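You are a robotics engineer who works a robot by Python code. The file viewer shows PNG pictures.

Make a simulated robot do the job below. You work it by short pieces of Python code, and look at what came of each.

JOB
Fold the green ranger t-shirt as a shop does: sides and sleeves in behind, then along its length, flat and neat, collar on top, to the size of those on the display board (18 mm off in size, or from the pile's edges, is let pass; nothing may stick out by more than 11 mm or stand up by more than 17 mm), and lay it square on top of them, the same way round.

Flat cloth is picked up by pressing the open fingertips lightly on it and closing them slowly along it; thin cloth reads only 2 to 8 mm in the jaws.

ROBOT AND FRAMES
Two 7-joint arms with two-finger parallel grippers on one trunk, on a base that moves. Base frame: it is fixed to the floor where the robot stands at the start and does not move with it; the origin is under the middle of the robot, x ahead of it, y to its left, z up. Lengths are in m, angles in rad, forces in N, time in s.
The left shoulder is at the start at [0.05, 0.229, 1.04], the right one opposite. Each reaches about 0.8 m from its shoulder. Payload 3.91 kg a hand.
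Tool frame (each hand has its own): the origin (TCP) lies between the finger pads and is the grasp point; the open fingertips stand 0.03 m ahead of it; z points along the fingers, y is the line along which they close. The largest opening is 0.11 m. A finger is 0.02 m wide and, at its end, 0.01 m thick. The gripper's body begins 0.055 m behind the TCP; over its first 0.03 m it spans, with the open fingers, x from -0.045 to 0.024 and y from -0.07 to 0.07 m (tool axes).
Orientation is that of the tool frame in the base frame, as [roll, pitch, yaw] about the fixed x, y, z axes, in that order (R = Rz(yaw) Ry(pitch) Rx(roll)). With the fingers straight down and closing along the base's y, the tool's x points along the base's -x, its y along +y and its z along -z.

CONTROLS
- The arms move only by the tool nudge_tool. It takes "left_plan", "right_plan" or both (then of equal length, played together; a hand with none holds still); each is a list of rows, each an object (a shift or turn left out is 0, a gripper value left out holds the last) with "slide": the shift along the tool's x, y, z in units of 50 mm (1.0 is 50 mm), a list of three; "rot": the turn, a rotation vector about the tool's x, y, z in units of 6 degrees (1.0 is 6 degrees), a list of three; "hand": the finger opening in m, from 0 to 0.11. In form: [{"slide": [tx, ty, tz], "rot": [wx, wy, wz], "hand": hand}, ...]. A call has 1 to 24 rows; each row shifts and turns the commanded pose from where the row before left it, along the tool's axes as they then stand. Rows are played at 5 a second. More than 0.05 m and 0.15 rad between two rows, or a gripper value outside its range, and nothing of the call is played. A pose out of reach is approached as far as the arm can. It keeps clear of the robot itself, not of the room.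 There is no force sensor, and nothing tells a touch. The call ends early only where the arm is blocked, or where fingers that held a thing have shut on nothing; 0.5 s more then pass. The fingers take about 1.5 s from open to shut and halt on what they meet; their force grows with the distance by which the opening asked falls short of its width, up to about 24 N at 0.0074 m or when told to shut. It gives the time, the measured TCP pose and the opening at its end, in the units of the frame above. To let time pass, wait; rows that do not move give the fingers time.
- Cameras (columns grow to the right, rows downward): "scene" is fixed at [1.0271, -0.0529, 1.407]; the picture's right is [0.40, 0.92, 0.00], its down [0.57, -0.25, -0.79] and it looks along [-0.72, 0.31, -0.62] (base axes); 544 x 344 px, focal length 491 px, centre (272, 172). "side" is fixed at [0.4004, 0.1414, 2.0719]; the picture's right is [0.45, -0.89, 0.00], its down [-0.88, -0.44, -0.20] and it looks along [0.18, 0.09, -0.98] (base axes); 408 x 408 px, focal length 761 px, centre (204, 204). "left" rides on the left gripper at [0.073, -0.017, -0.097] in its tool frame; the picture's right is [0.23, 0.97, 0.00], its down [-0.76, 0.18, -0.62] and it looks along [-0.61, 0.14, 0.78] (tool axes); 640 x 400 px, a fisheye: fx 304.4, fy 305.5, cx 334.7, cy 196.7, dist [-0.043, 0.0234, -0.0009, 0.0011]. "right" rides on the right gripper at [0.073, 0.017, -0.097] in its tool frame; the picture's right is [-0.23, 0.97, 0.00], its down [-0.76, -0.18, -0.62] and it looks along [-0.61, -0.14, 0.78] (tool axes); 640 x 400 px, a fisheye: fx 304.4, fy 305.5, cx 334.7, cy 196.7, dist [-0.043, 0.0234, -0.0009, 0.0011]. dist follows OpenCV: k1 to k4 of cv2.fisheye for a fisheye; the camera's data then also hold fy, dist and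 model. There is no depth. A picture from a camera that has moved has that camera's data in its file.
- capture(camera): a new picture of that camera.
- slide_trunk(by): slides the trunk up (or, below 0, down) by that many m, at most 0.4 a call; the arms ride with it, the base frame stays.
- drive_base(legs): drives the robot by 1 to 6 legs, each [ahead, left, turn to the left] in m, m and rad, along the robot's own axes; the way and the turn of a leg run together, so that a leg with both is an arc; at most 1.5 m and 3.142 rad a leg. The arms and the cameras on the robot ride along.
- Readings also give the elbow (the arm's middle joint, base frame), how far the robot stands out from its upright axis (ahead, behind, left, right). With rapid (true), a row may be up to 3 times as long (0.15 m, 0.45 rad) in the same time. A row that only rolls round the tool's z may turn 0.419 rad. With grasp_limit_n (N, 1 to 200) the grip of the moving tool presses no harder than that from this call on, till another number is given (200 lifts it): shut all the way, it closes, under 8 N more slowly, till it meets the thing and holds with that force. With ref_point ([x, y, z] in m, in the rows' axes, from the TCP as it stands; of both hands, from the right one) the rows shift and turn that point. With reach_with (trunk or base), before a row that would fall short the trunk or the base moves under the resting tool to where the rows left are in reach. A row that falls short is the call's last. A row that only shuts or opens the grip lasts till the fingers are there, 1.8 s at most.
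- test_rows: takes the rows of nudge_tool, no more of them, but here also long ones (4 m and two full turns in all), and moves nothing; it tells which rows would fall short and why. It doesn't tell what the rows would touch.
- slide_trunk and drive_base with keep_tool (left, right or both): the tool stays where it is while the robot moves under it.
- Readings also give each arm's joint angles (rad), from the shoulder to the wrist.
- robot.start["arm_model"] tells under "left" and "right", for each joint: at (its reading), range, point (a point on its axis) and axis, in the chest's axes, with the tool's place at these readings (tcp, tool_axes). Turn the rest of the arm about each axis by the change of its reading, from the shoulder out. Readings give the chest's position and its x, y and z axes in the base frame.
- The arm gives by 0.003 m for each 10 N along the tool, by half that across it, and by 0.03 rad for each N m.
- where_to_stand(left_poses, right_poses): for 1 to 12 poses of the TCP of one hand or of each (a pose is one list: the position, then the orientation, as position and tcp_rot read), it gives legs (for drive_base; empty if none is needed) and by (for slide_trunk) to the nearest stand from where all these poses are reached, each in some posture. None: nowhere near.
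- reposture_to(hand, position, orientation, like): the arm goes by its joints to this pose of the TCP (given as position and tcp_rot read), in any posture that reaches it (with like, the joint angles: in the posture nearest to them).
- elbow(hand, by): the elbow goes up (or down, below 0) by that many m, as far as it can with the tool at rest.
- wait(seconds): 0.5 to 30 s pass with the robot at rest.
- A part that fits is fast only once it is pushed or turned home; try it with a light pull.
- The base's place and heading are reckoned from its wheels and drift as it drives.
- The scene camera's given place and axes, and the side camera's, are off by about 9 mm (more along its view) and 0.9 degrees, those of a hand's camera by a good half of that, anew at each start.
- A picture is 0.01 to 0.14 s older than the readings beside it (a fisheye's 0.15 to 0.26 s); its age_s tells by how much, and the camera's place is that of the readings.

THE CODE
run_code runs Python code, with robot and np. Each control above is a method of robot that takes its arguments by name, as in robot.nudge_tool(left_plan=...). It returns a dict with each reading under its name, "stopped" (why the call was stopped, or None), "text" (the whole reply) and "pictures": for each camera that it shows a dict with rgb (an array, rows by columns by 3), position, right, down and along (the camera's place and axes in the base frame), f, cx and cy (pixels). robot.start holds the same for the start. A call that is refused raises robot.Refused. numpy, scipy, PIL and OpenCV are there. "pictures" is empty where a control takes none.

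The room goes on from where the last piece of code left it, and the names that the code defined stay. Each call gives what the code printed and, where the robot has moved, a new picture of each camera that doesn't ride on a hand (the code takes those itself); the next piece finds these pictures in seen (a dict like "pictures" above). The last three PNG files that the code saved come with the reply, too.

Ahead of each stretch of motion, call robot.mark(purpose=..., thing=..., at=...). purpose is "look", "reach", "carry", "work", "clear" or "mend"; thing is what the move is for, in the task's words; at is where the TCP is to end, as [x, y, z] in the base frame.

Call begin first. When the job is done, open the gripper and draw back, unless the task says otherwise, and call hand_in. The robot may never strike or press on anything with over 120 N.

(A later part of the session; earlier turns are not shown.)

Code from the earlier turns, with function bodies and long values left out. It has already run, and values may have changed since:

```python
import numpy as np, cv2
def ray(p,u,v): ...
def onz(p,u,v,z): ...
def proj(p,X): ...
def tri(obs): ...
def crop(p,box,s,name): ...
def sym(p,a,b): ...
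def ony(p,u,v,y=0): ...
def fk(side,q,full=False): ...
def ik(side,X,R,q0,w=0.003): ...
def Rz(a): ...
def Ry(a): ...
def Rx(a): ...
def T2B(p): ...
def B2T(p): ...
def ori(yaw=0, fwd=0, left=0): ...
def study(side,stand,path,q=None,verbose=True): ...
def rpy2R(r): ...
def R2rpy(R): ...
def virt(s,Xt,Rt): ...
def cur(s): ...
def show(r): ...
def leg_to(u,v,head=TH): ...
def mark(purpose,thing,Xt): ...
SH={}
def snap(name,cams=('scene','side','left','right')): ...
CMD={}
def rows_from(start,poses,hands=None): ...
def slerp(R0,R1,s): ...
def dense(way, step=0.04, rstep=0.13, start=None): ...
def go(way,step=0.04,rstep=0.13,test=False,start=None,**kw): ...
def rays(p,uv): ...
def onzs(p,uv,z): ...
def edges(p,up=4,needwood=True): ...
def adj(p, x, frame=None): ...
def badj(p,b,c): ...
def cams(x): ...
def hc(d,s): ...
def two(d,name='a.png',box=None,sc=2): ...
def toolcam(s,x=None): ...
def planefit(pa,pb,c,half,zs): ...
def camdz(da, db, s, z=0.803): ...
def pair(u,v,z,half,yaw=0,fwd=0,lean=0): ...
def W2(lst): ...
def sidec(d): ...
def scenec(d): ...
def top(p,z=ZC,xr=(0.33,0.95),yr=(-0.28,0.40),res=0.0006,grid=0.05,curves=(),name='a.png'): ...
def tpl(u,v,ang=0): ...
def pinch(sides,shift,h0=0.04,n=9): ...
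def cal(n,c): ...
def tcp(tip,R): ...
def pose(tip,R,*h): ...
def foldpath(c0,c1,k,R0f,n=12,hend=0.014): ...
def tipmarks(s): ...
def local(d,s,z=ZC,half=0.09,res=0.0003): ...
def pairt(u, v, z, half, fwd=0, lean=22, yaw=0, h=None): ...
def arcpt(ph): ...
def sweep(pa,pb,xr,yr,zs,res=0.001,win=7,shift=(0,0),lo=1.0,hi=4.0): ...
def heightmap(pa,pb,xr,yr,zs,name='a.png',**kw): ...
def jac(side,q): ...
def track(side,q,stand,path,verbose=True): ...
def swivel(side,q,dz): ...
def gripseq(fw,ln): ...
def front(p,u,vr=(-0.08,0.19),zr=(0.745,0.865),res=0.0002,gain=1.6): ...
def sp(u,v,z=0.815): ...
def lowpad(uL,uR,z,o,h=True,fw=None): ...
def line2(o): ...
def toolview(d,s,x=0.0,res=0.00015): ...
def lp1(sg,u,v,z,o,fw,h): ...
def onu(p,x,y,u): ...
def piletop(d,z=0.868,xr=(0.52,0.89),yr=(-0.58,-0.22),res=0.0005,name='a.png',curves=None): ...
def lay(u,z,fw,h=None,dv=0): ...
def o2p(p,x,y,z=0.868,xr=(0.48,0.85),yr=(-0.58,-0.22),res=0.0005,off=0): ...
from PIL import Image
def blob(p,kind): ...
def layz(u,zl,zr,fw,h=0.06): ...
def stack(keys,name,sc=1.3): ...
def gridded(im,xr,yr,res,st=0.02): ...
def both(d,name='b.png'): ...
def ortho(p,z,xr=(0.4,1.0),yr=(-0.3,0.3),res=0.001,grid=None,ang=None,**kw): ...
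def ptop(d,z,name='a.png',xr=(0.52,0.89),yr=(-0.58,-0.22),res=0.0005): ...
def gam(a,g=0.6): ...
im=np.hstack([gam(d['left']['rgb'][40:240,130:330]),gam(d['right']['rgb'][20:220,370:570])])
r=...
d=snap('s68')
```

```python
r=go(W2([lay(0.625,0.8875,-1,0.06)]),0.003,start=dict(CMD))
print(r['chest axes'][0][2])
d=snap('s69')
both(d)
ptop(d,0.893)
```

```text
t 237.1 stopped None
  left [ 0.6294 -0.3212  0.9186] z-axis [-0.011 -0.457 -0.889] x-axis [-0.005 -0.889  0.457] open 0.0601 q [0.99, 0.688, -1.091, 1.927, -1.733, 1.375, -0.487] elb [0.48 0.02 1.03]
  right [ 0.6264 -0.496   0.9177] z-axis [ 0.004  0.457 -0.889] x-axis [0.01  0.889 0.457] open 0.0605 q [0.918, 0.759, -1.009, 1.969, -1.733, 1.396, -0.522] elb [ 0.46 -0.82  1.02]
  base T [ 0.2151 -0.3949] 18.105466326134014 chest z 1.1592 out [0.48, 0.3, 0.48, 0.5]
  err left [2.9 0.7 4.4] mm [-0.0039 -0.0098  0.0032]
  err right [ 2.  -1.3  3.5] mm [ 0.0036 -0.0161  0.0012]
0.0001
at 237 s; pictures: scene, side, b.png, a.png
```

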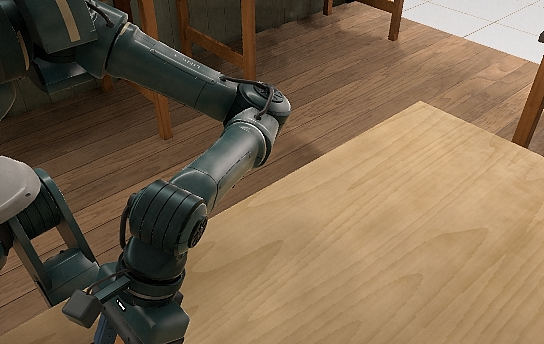

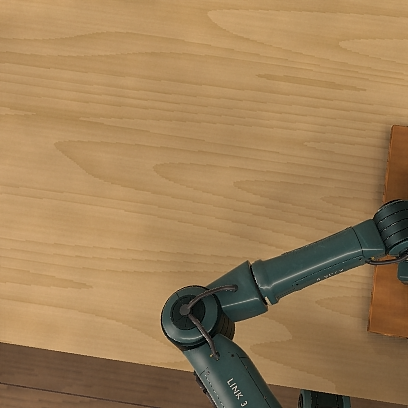

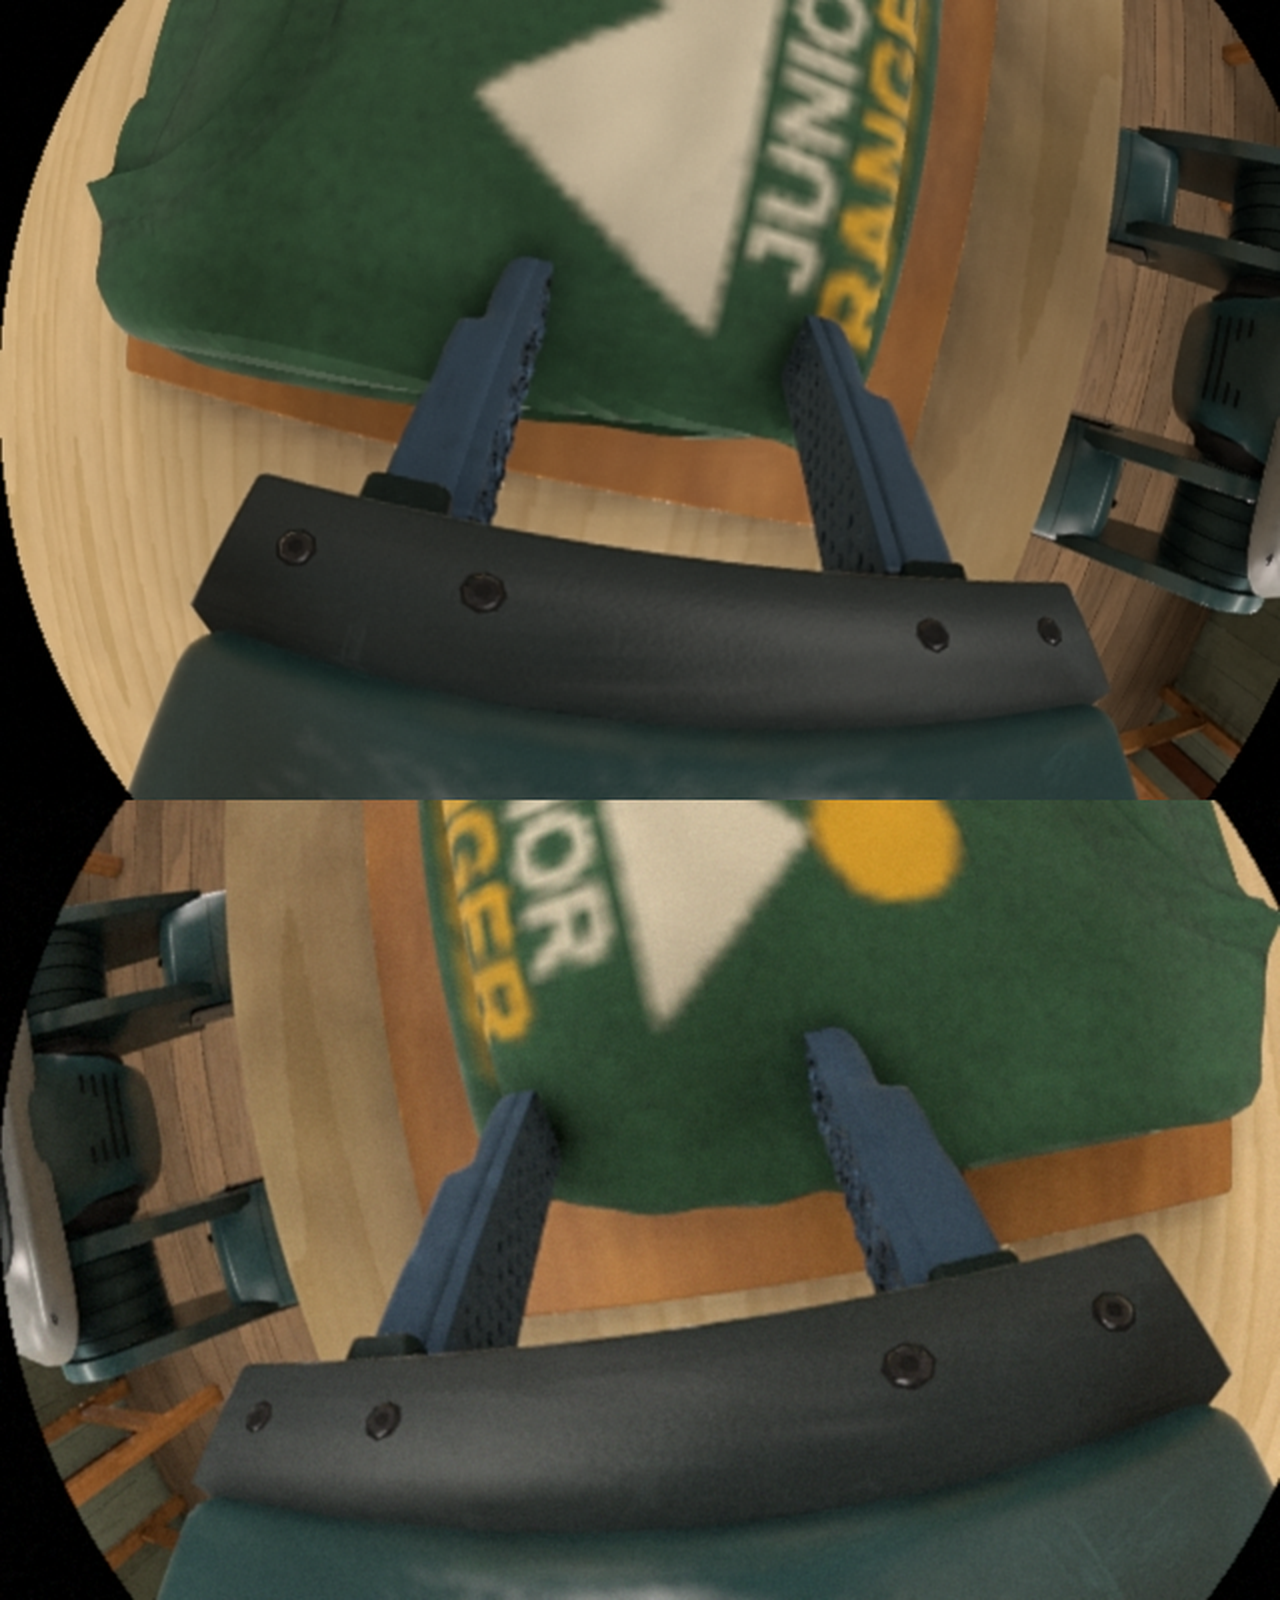

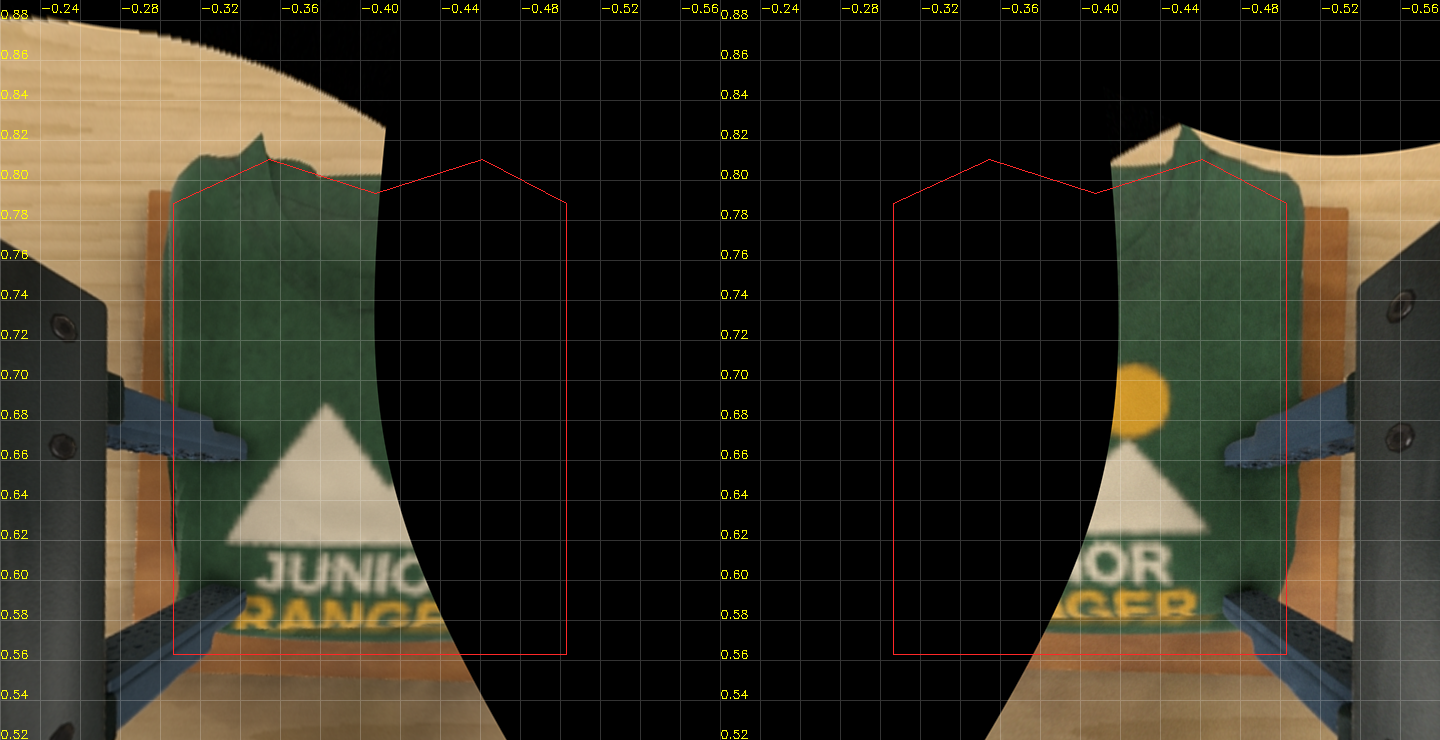

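```python
rows=[]
for k in ['s57','s68','s69']:
    rows.append(np.hstack([gam(SH[k]['left']['rgb'][110:240,330:500]),gam(SH[k]['right']['rgb'][90:220,180:350])]))
im=Image.fromarray(np.vstack(rows)); im.resize((im.width*4,im.height*4),Image.LANCZOS).save('a.png')
```

```text
at 237 s; pictures: a.png
```

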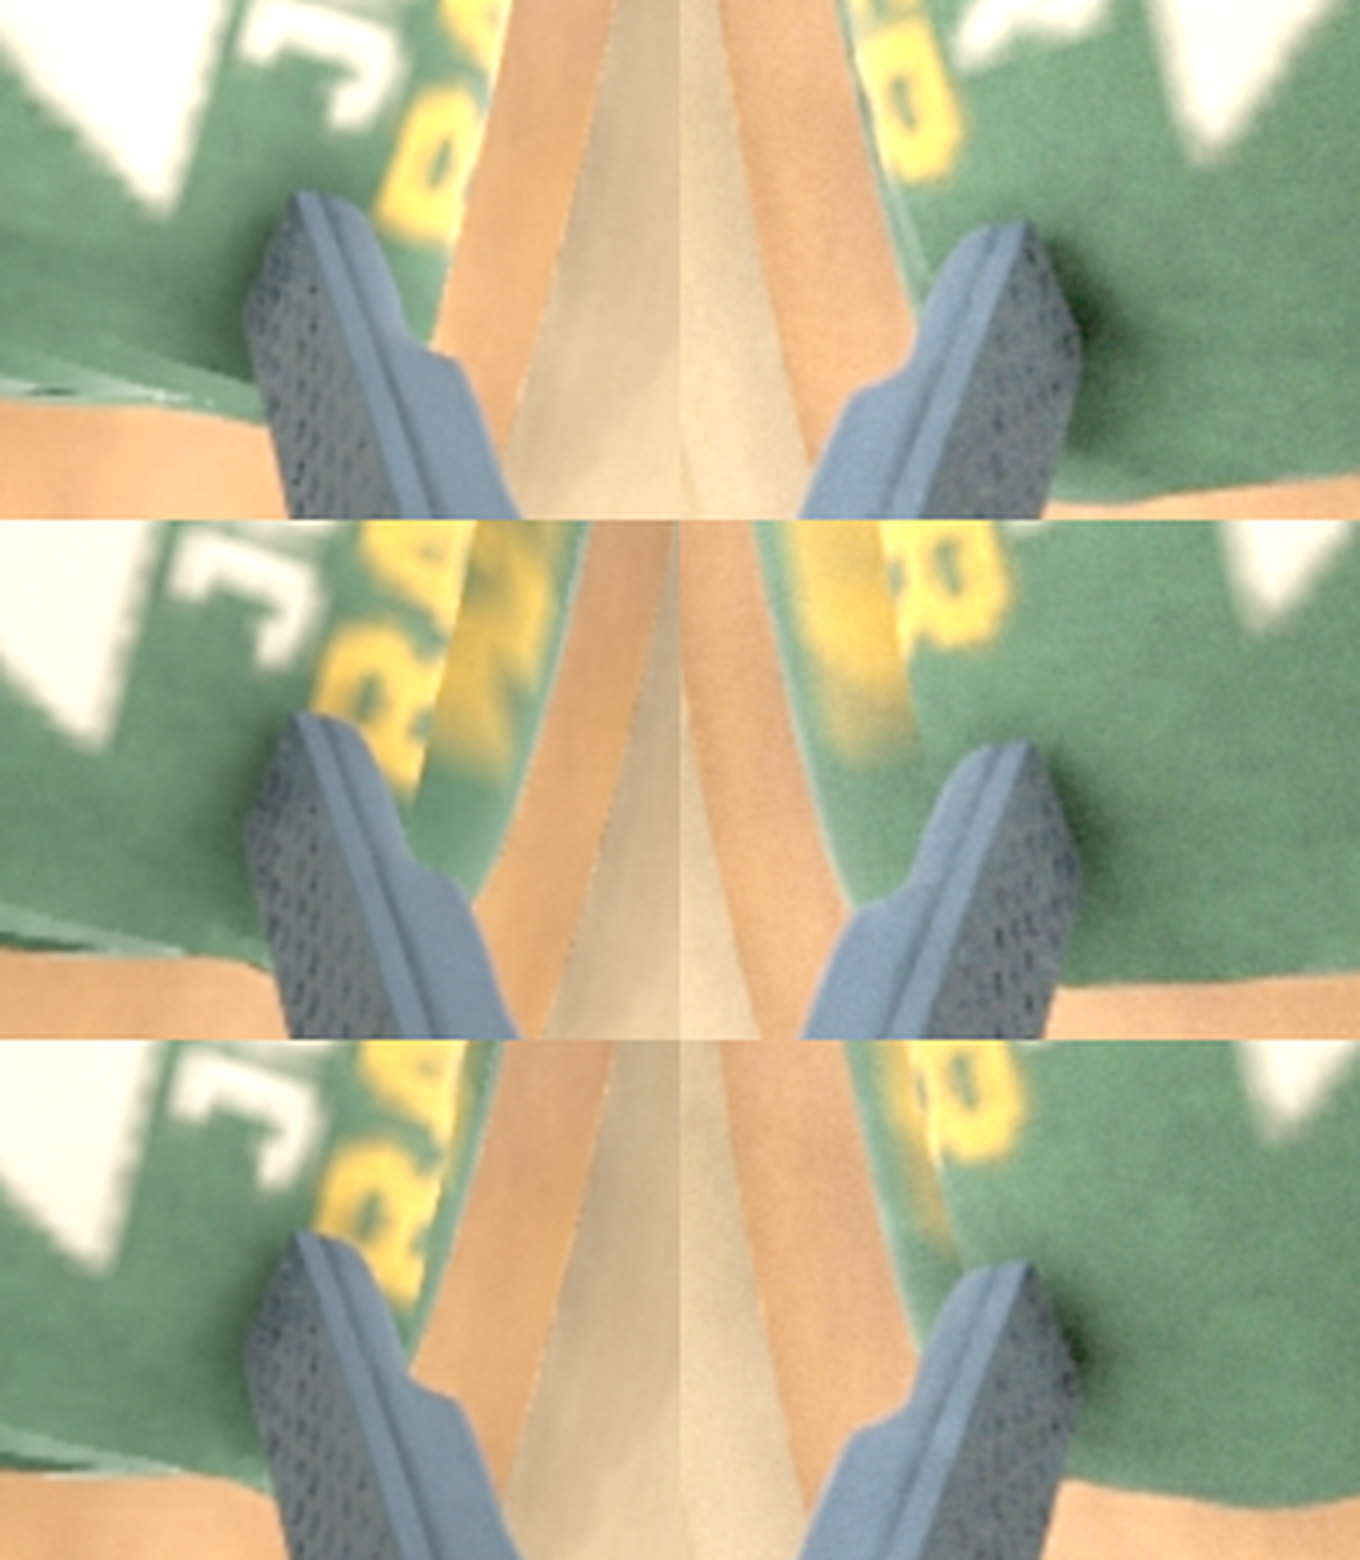

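```python
r=go(W2([lay(0.618,0.8875,-1,0.06)]),0.0025,start=dict(CMD))
print(r['chest axes'][0][2])
d=snap('s70')
both(d)
ptop(d,0.893,'c.png')
rows=[]
for k in ['s69','s70']:
    rows.append(np.hstack([gam(SH[k]['left']['rgb'][110:240,330:500]),gam(SH[k]['right']['rgb'][90:220,180:350])]))
im=Image.fromarray(np.vstack(rows)); im.resize((im.width*4,im.height*4),Image.LANCZOS).save('a.png')
```

```text
t 238.2 stopped None
  left [ 0.6224 -0.3215  0.9183] z-axis [-0.011 -0.457 -0.889] x-axis [-0.005 -0.889  0.457] open 0.0601 q [0.983, 0.696, -1.093, 1.955, -1.738, 1.374, -0.469] elb [0.48 0.02 1.03]
  right [ 0.619  -0.4953  0.9179] z-axis [ 0.001  0.456 -0.89 ] x-axis [0.012 0.89  0.456] open 0.0605 q [0.911, 0.77, -1.011, 1.997, -1.737, 1.396, -0.503] elb [ 0.46 -0.83  1.02]
  base T [ 0.2151 -0.3949] 18.105466326134014 chest z 1.1592 out [0.47, 0.3, 0.48, 0.5]
  err left [2.9 0.4 4.1] mm [-0.0039 -0.0098  0.0032]
  err right [ 1.6 -0.7  3.7] mm [ 0.0016 -0.0125  0.001 ]
0.0002
at 239 s; pictures: scene, side, b.png, c.png, a.png
```

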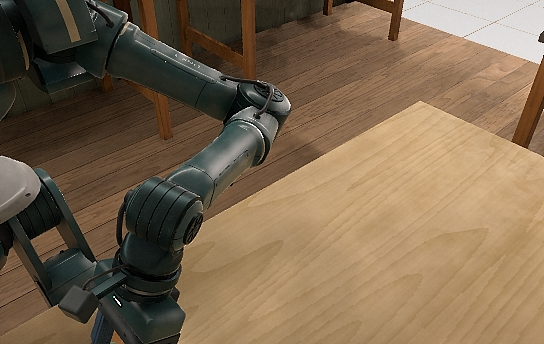

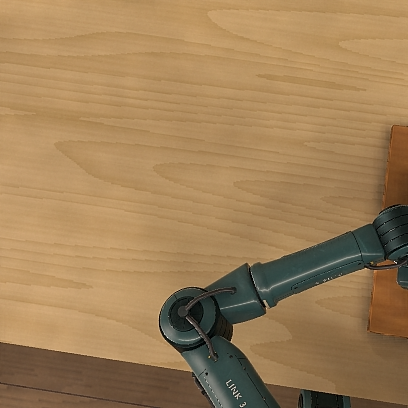

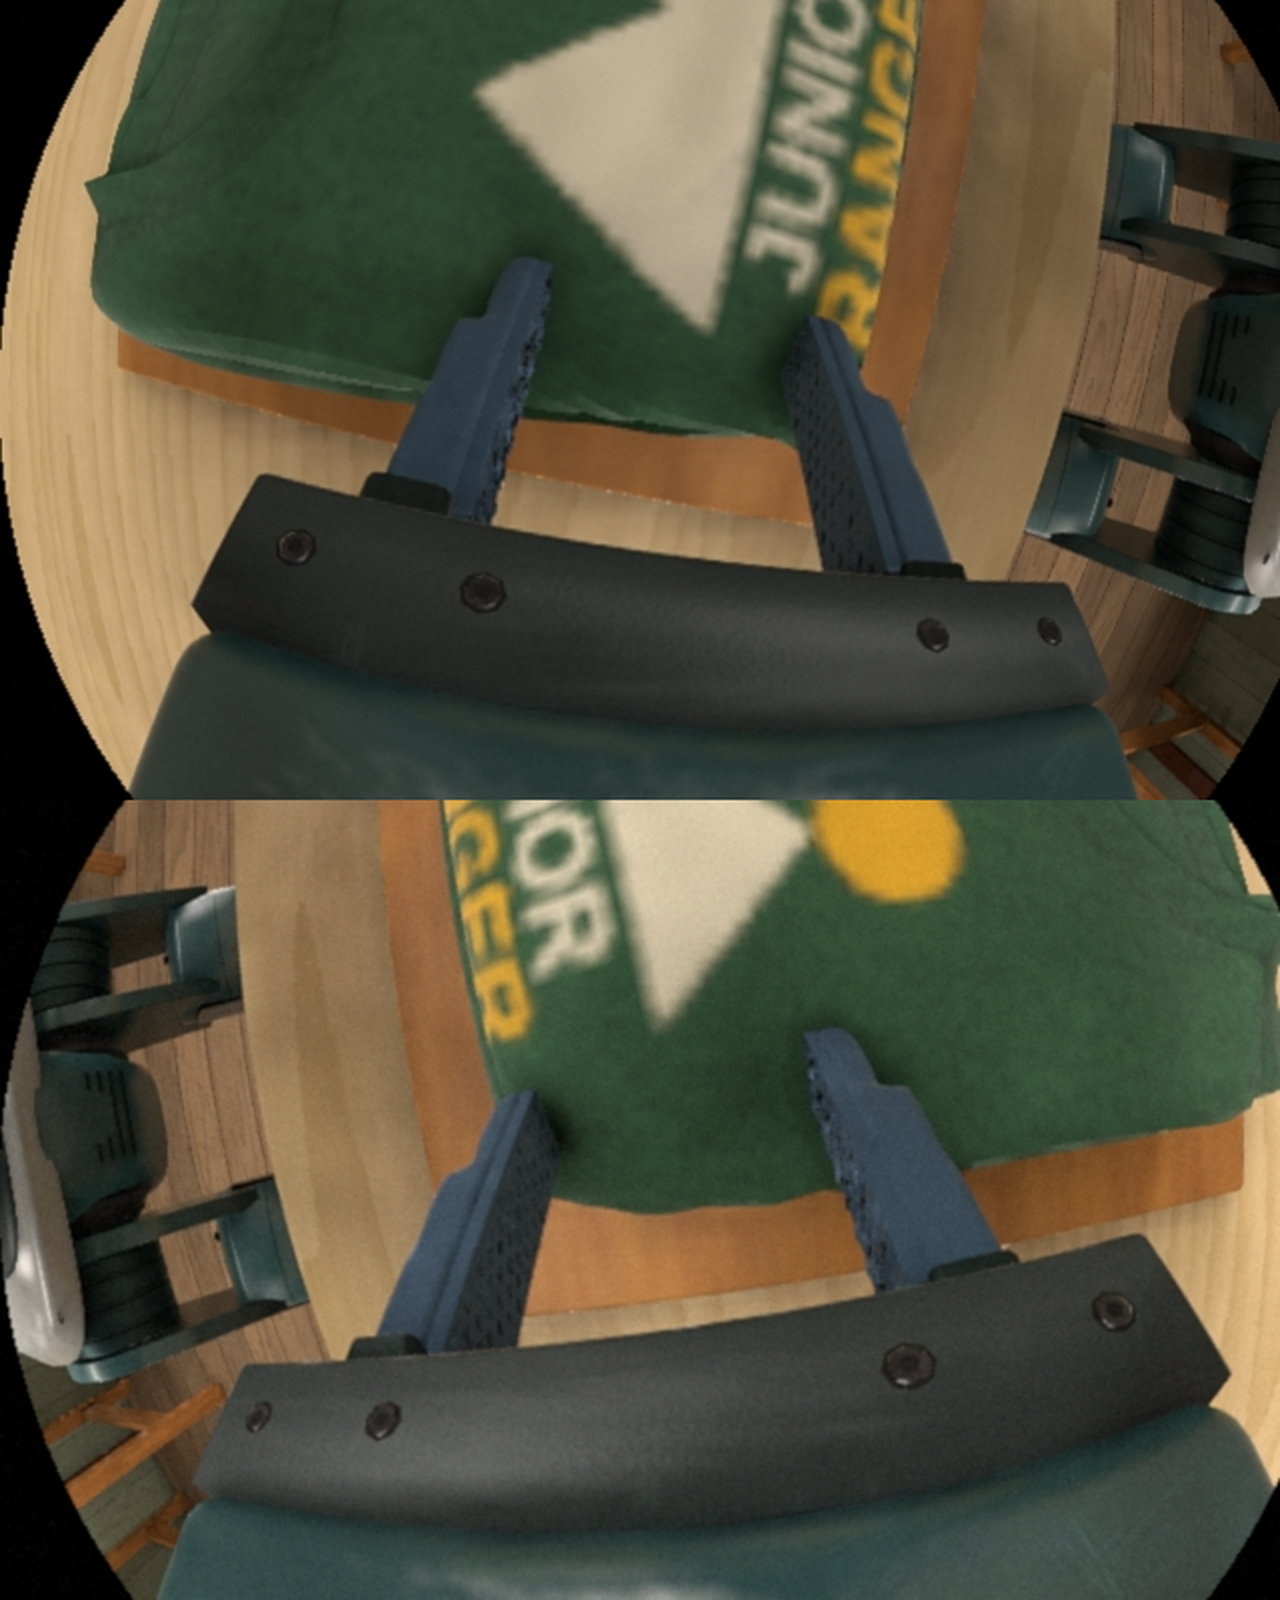

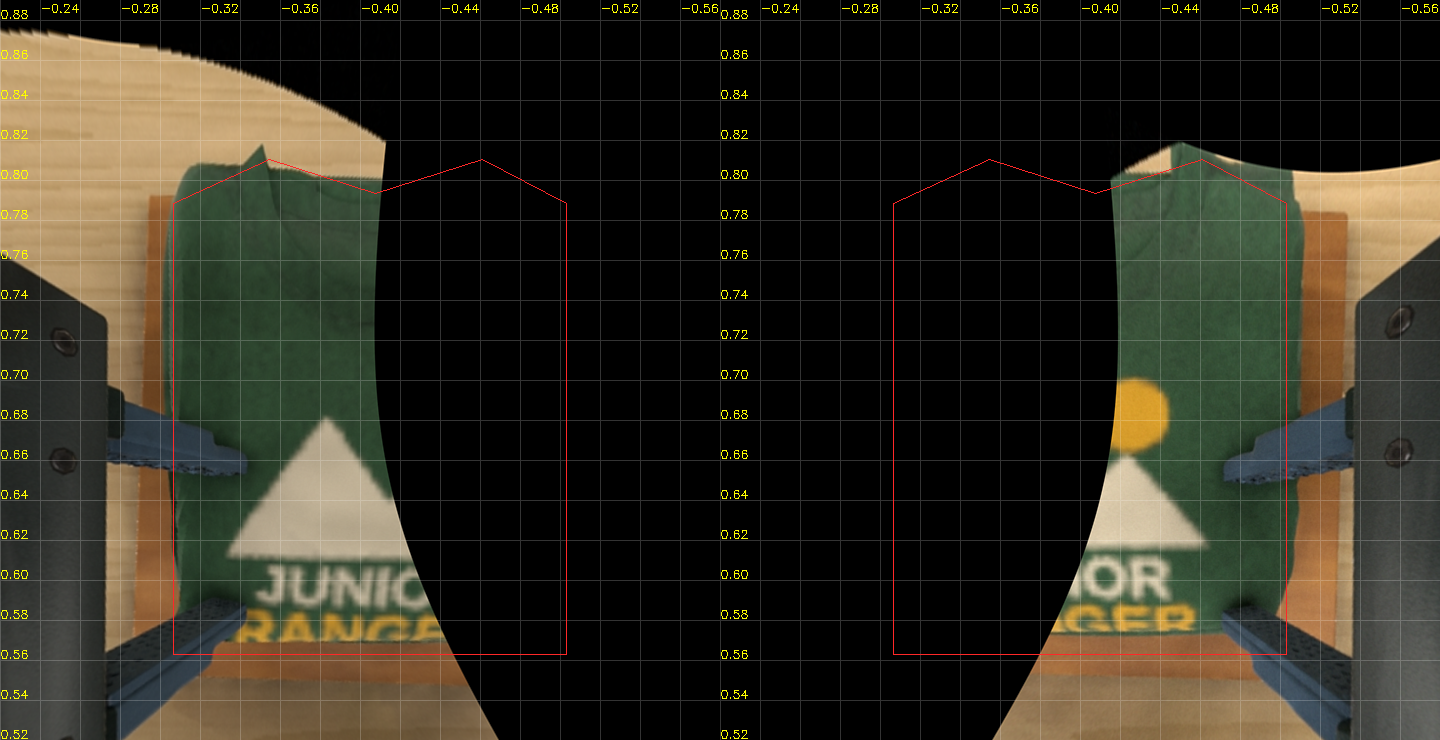

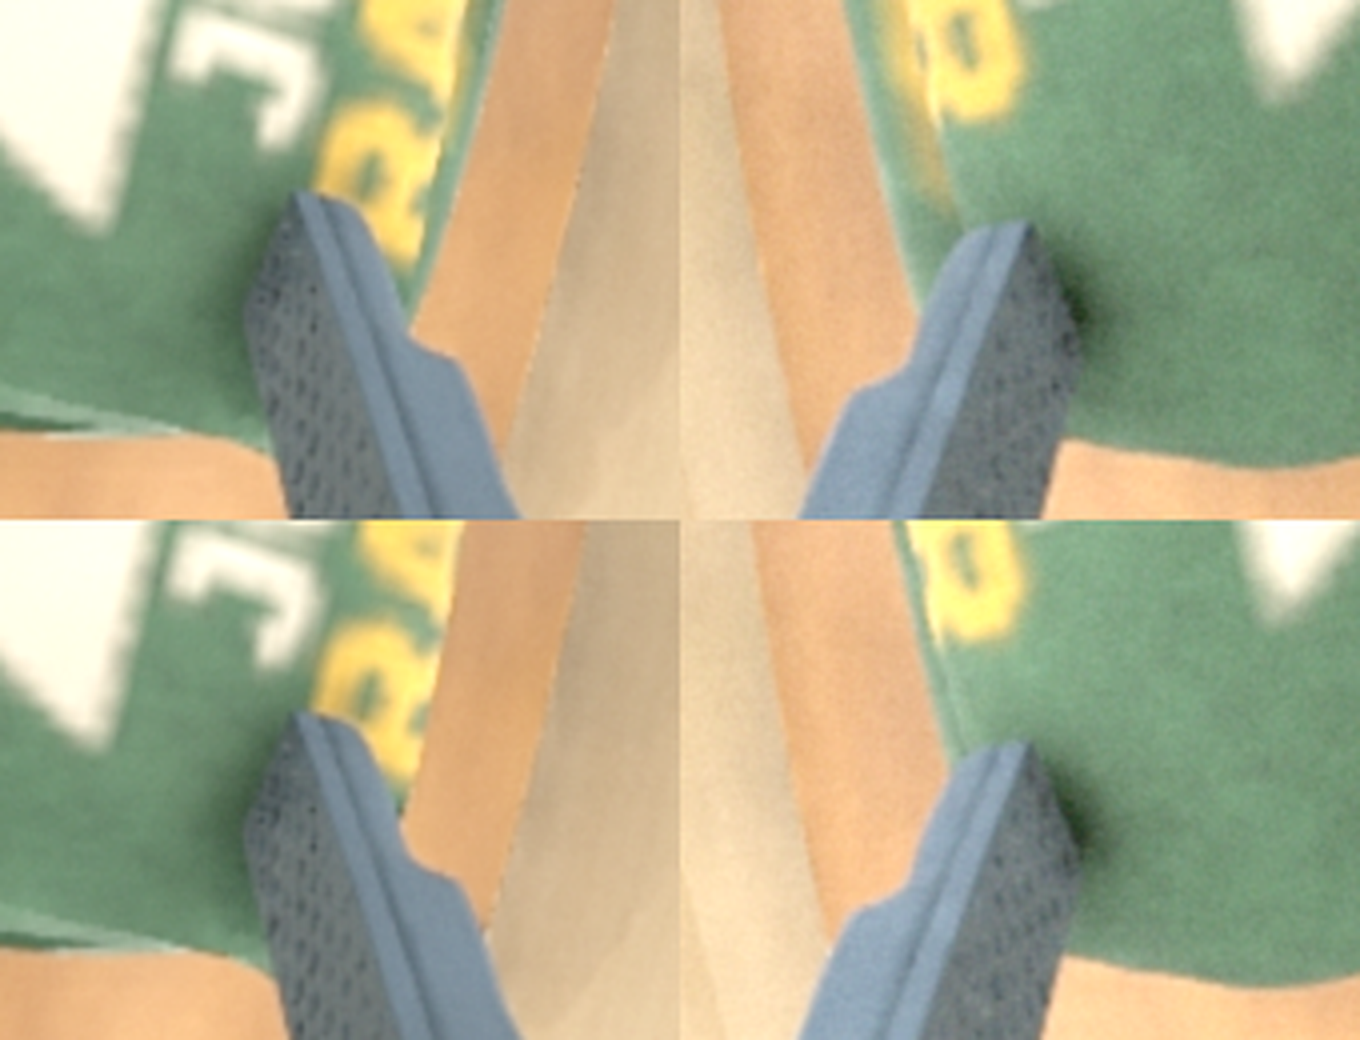

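```python
mark('mend','green ranger t-shirt (slide its lower half square onto the pile)',[0.60,-0.409,0.918])
r=go(W2([lay(0.606,0.8875,-1,0.06)]),0.003,start=dict(CMD))
print(r['chest axes'][0][2])
d=snap('s71')
both(d)
ptop(d,0.893,'c.png')
def creases(keys,name='a.png'):
    rows=[]
    for k in keys:
        rows.append(np.hstack([gam(SH[k]['left']['rgb'][110:240,330:500]),gam(SH[k]['right']['rgb'][90:220,180:350])]))
    im=Image.fromarray(np.vstack(rows)); im.resize((im.width*4,im.height*4),Image.LANCZOS).save(name)
creases(['s70','s71'])
```

```text
t 240.1 stopped None
  left [ 0.6112 -0.3213  0.9183] z-axis [-0.011 -0.457 -0.889] x-axis [-0.005 -0.889  0.457] open 0.0601 q [0.969, 0.714, -1.094, 2.002, -1.749, 1.37, -0.442] elb [0.47 0.02 1.03]
  right [ 0.6081 -0.4952  0.9177] z-axis [ 0.002  0.454 -0.891] x-axis [0.014 0.891 0.454] open 0.0605 q [0.897, 0.785, -1.011, 2.04, -1.747, 1.391, -0.475] elb [ 0.45 -0.83  1.02]
  base T [ 0.2151 -0.3949] 18.105466326134014 chest z 1.1592 out [0.46, 0.3, 0.49, 0.51]
  err left [3.7 0.4 4.1] mm [-0.0039 -0.0098  0.0032]
  err right [ 2.7 -0.7  3.5] mm [-0.0004 -0.0125 -0.0009]
0.0002
at 240 s; pictures: scene, side, b.png, c.png, a.png
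```

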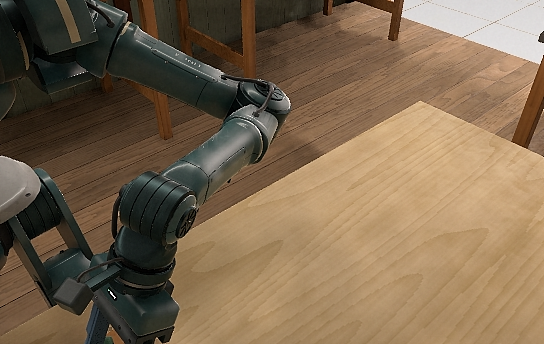

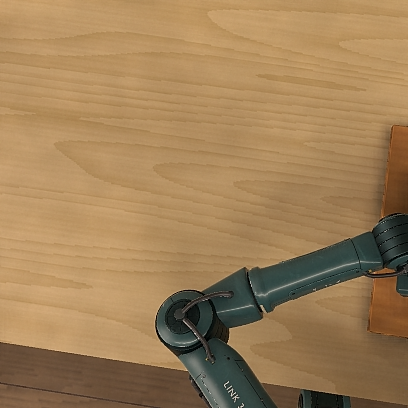

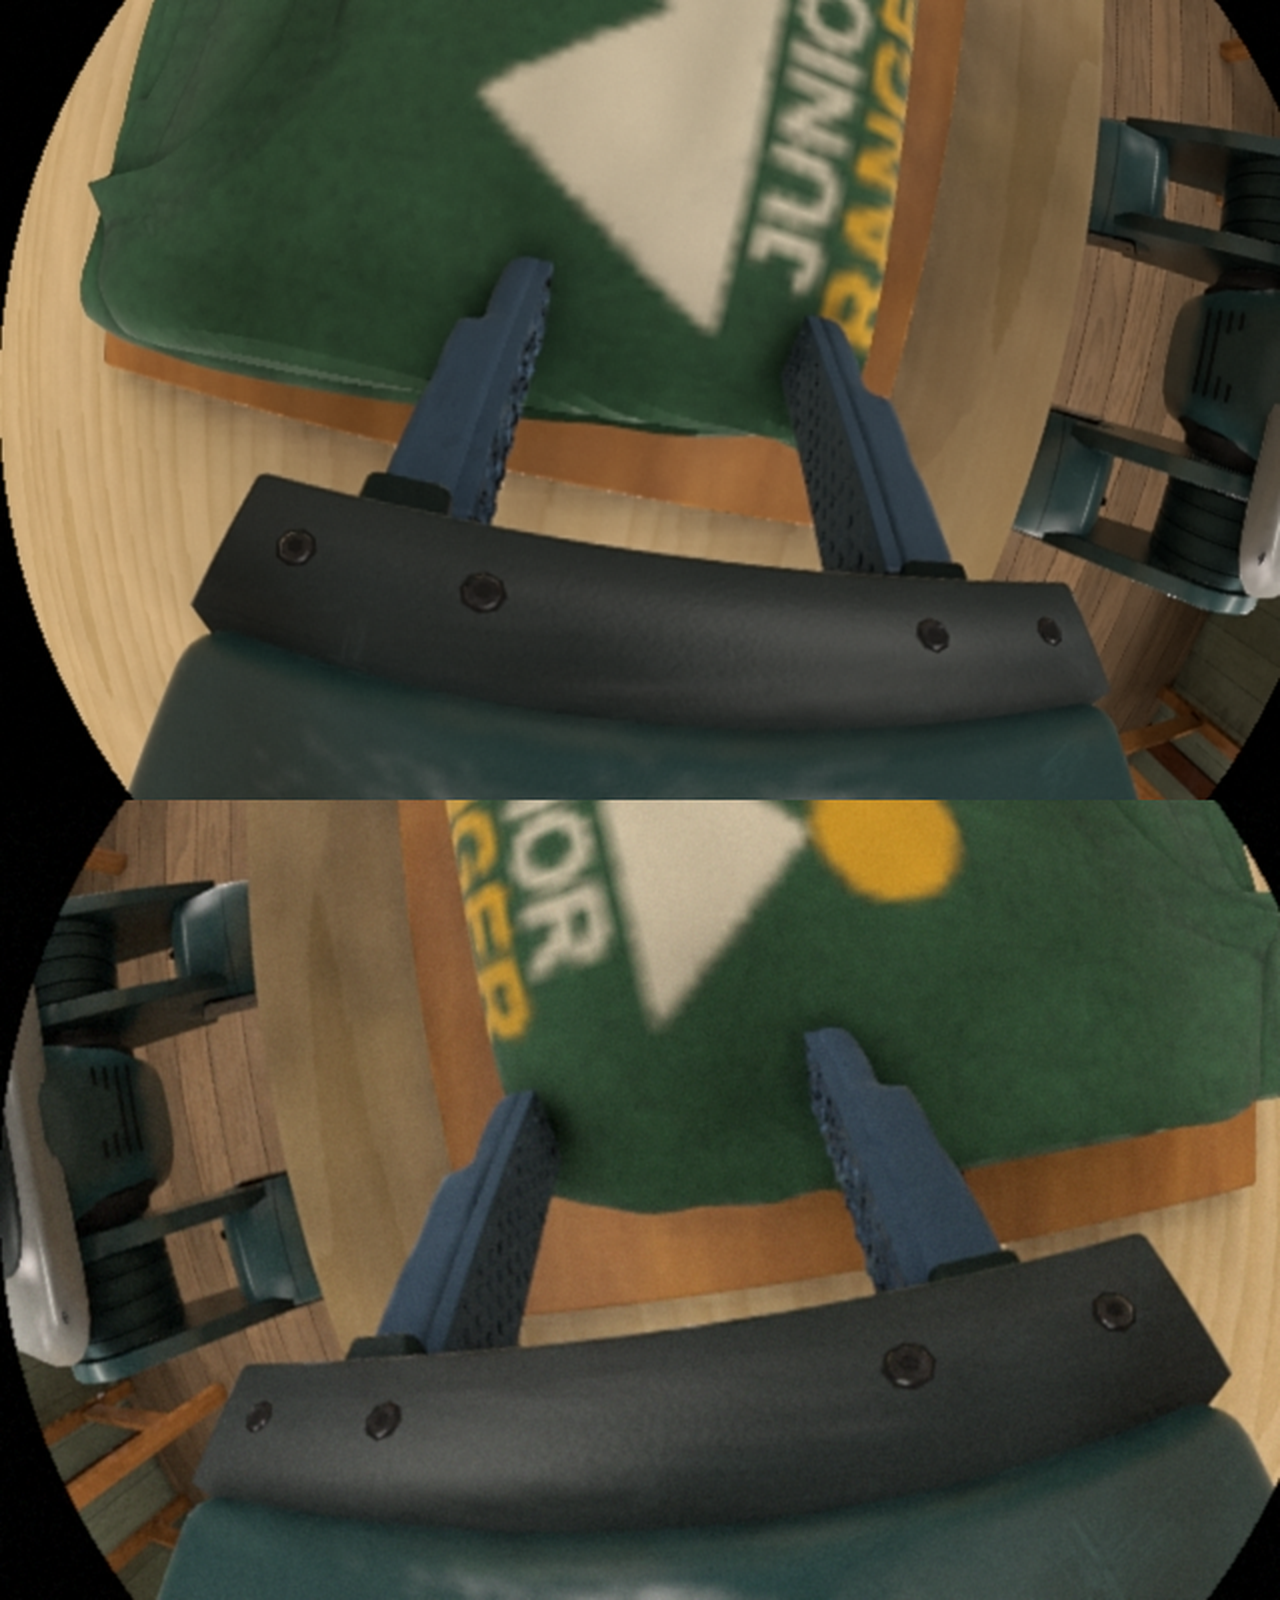

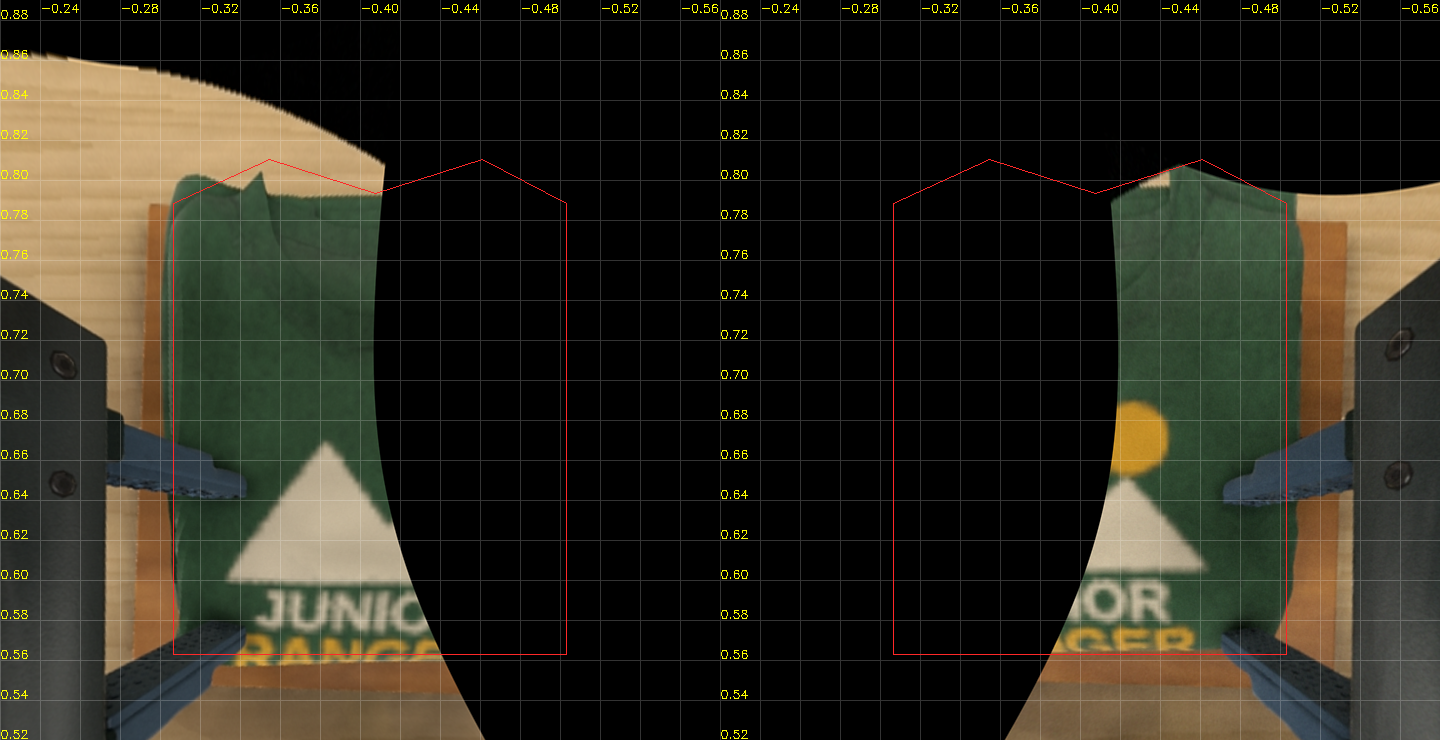

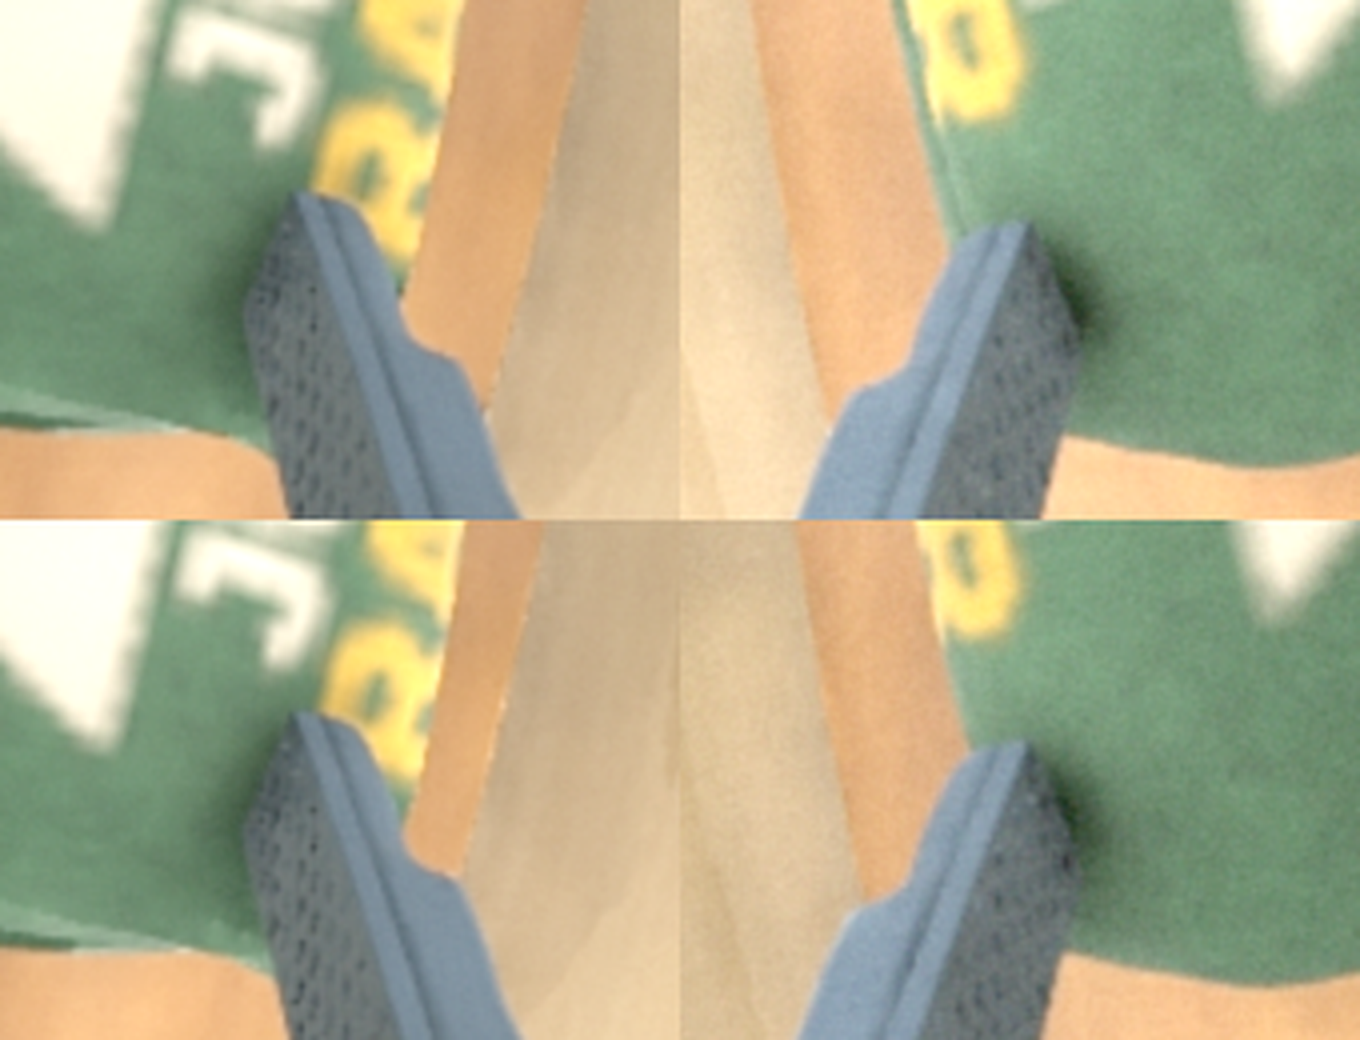

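```python
r=go(W2([lay(0.594,0.8875,-1,0.06)]),0.003,start=dict(CMD))
print(r['chest axes'][0][2])
d=snap('s72')
both(d)
ptop(d,0.888,'c.png')
creases(['s71','s72'])
```

```text
t 241.3 stopped None
  left [ 0.5981 -0.3212  0.9184] z-axis [-0.011 -0.455 -0.89 ] x-axis [-0.005 -0.89   0.456] open 0.0605 q [0.958, 0.731, -1.096, 2.051, -1.759, 1.368, -0.41] elb [0.47 0.03 1.03]
  right [ 0.5956 -0.4953  0.9175] z-axis [ 0.001  0.454 -0.891] x-axis [0.012 0.891 0.454] open 0.0605 q [0.883, 0.805, -1.012, 2.087, -1.754, 1.388, -0.449] elb [ 0.45 -0.84  1.02]
  base T [ 0.2151 -0.3949] 18.105466326134014 chest z 1.1592 out [0.44, 0.3, 0.49, 0.51]
  err left [2.6 0.3 4.2] mm [-0.0019 -0.0098  0.0032]
  err right [ 2.2 -1.   3.3] mm [-0.0004 -0.0125  0.0011]
0.0002
at 242 s; pictures: scene, side, b.png, c.png, a.png
```

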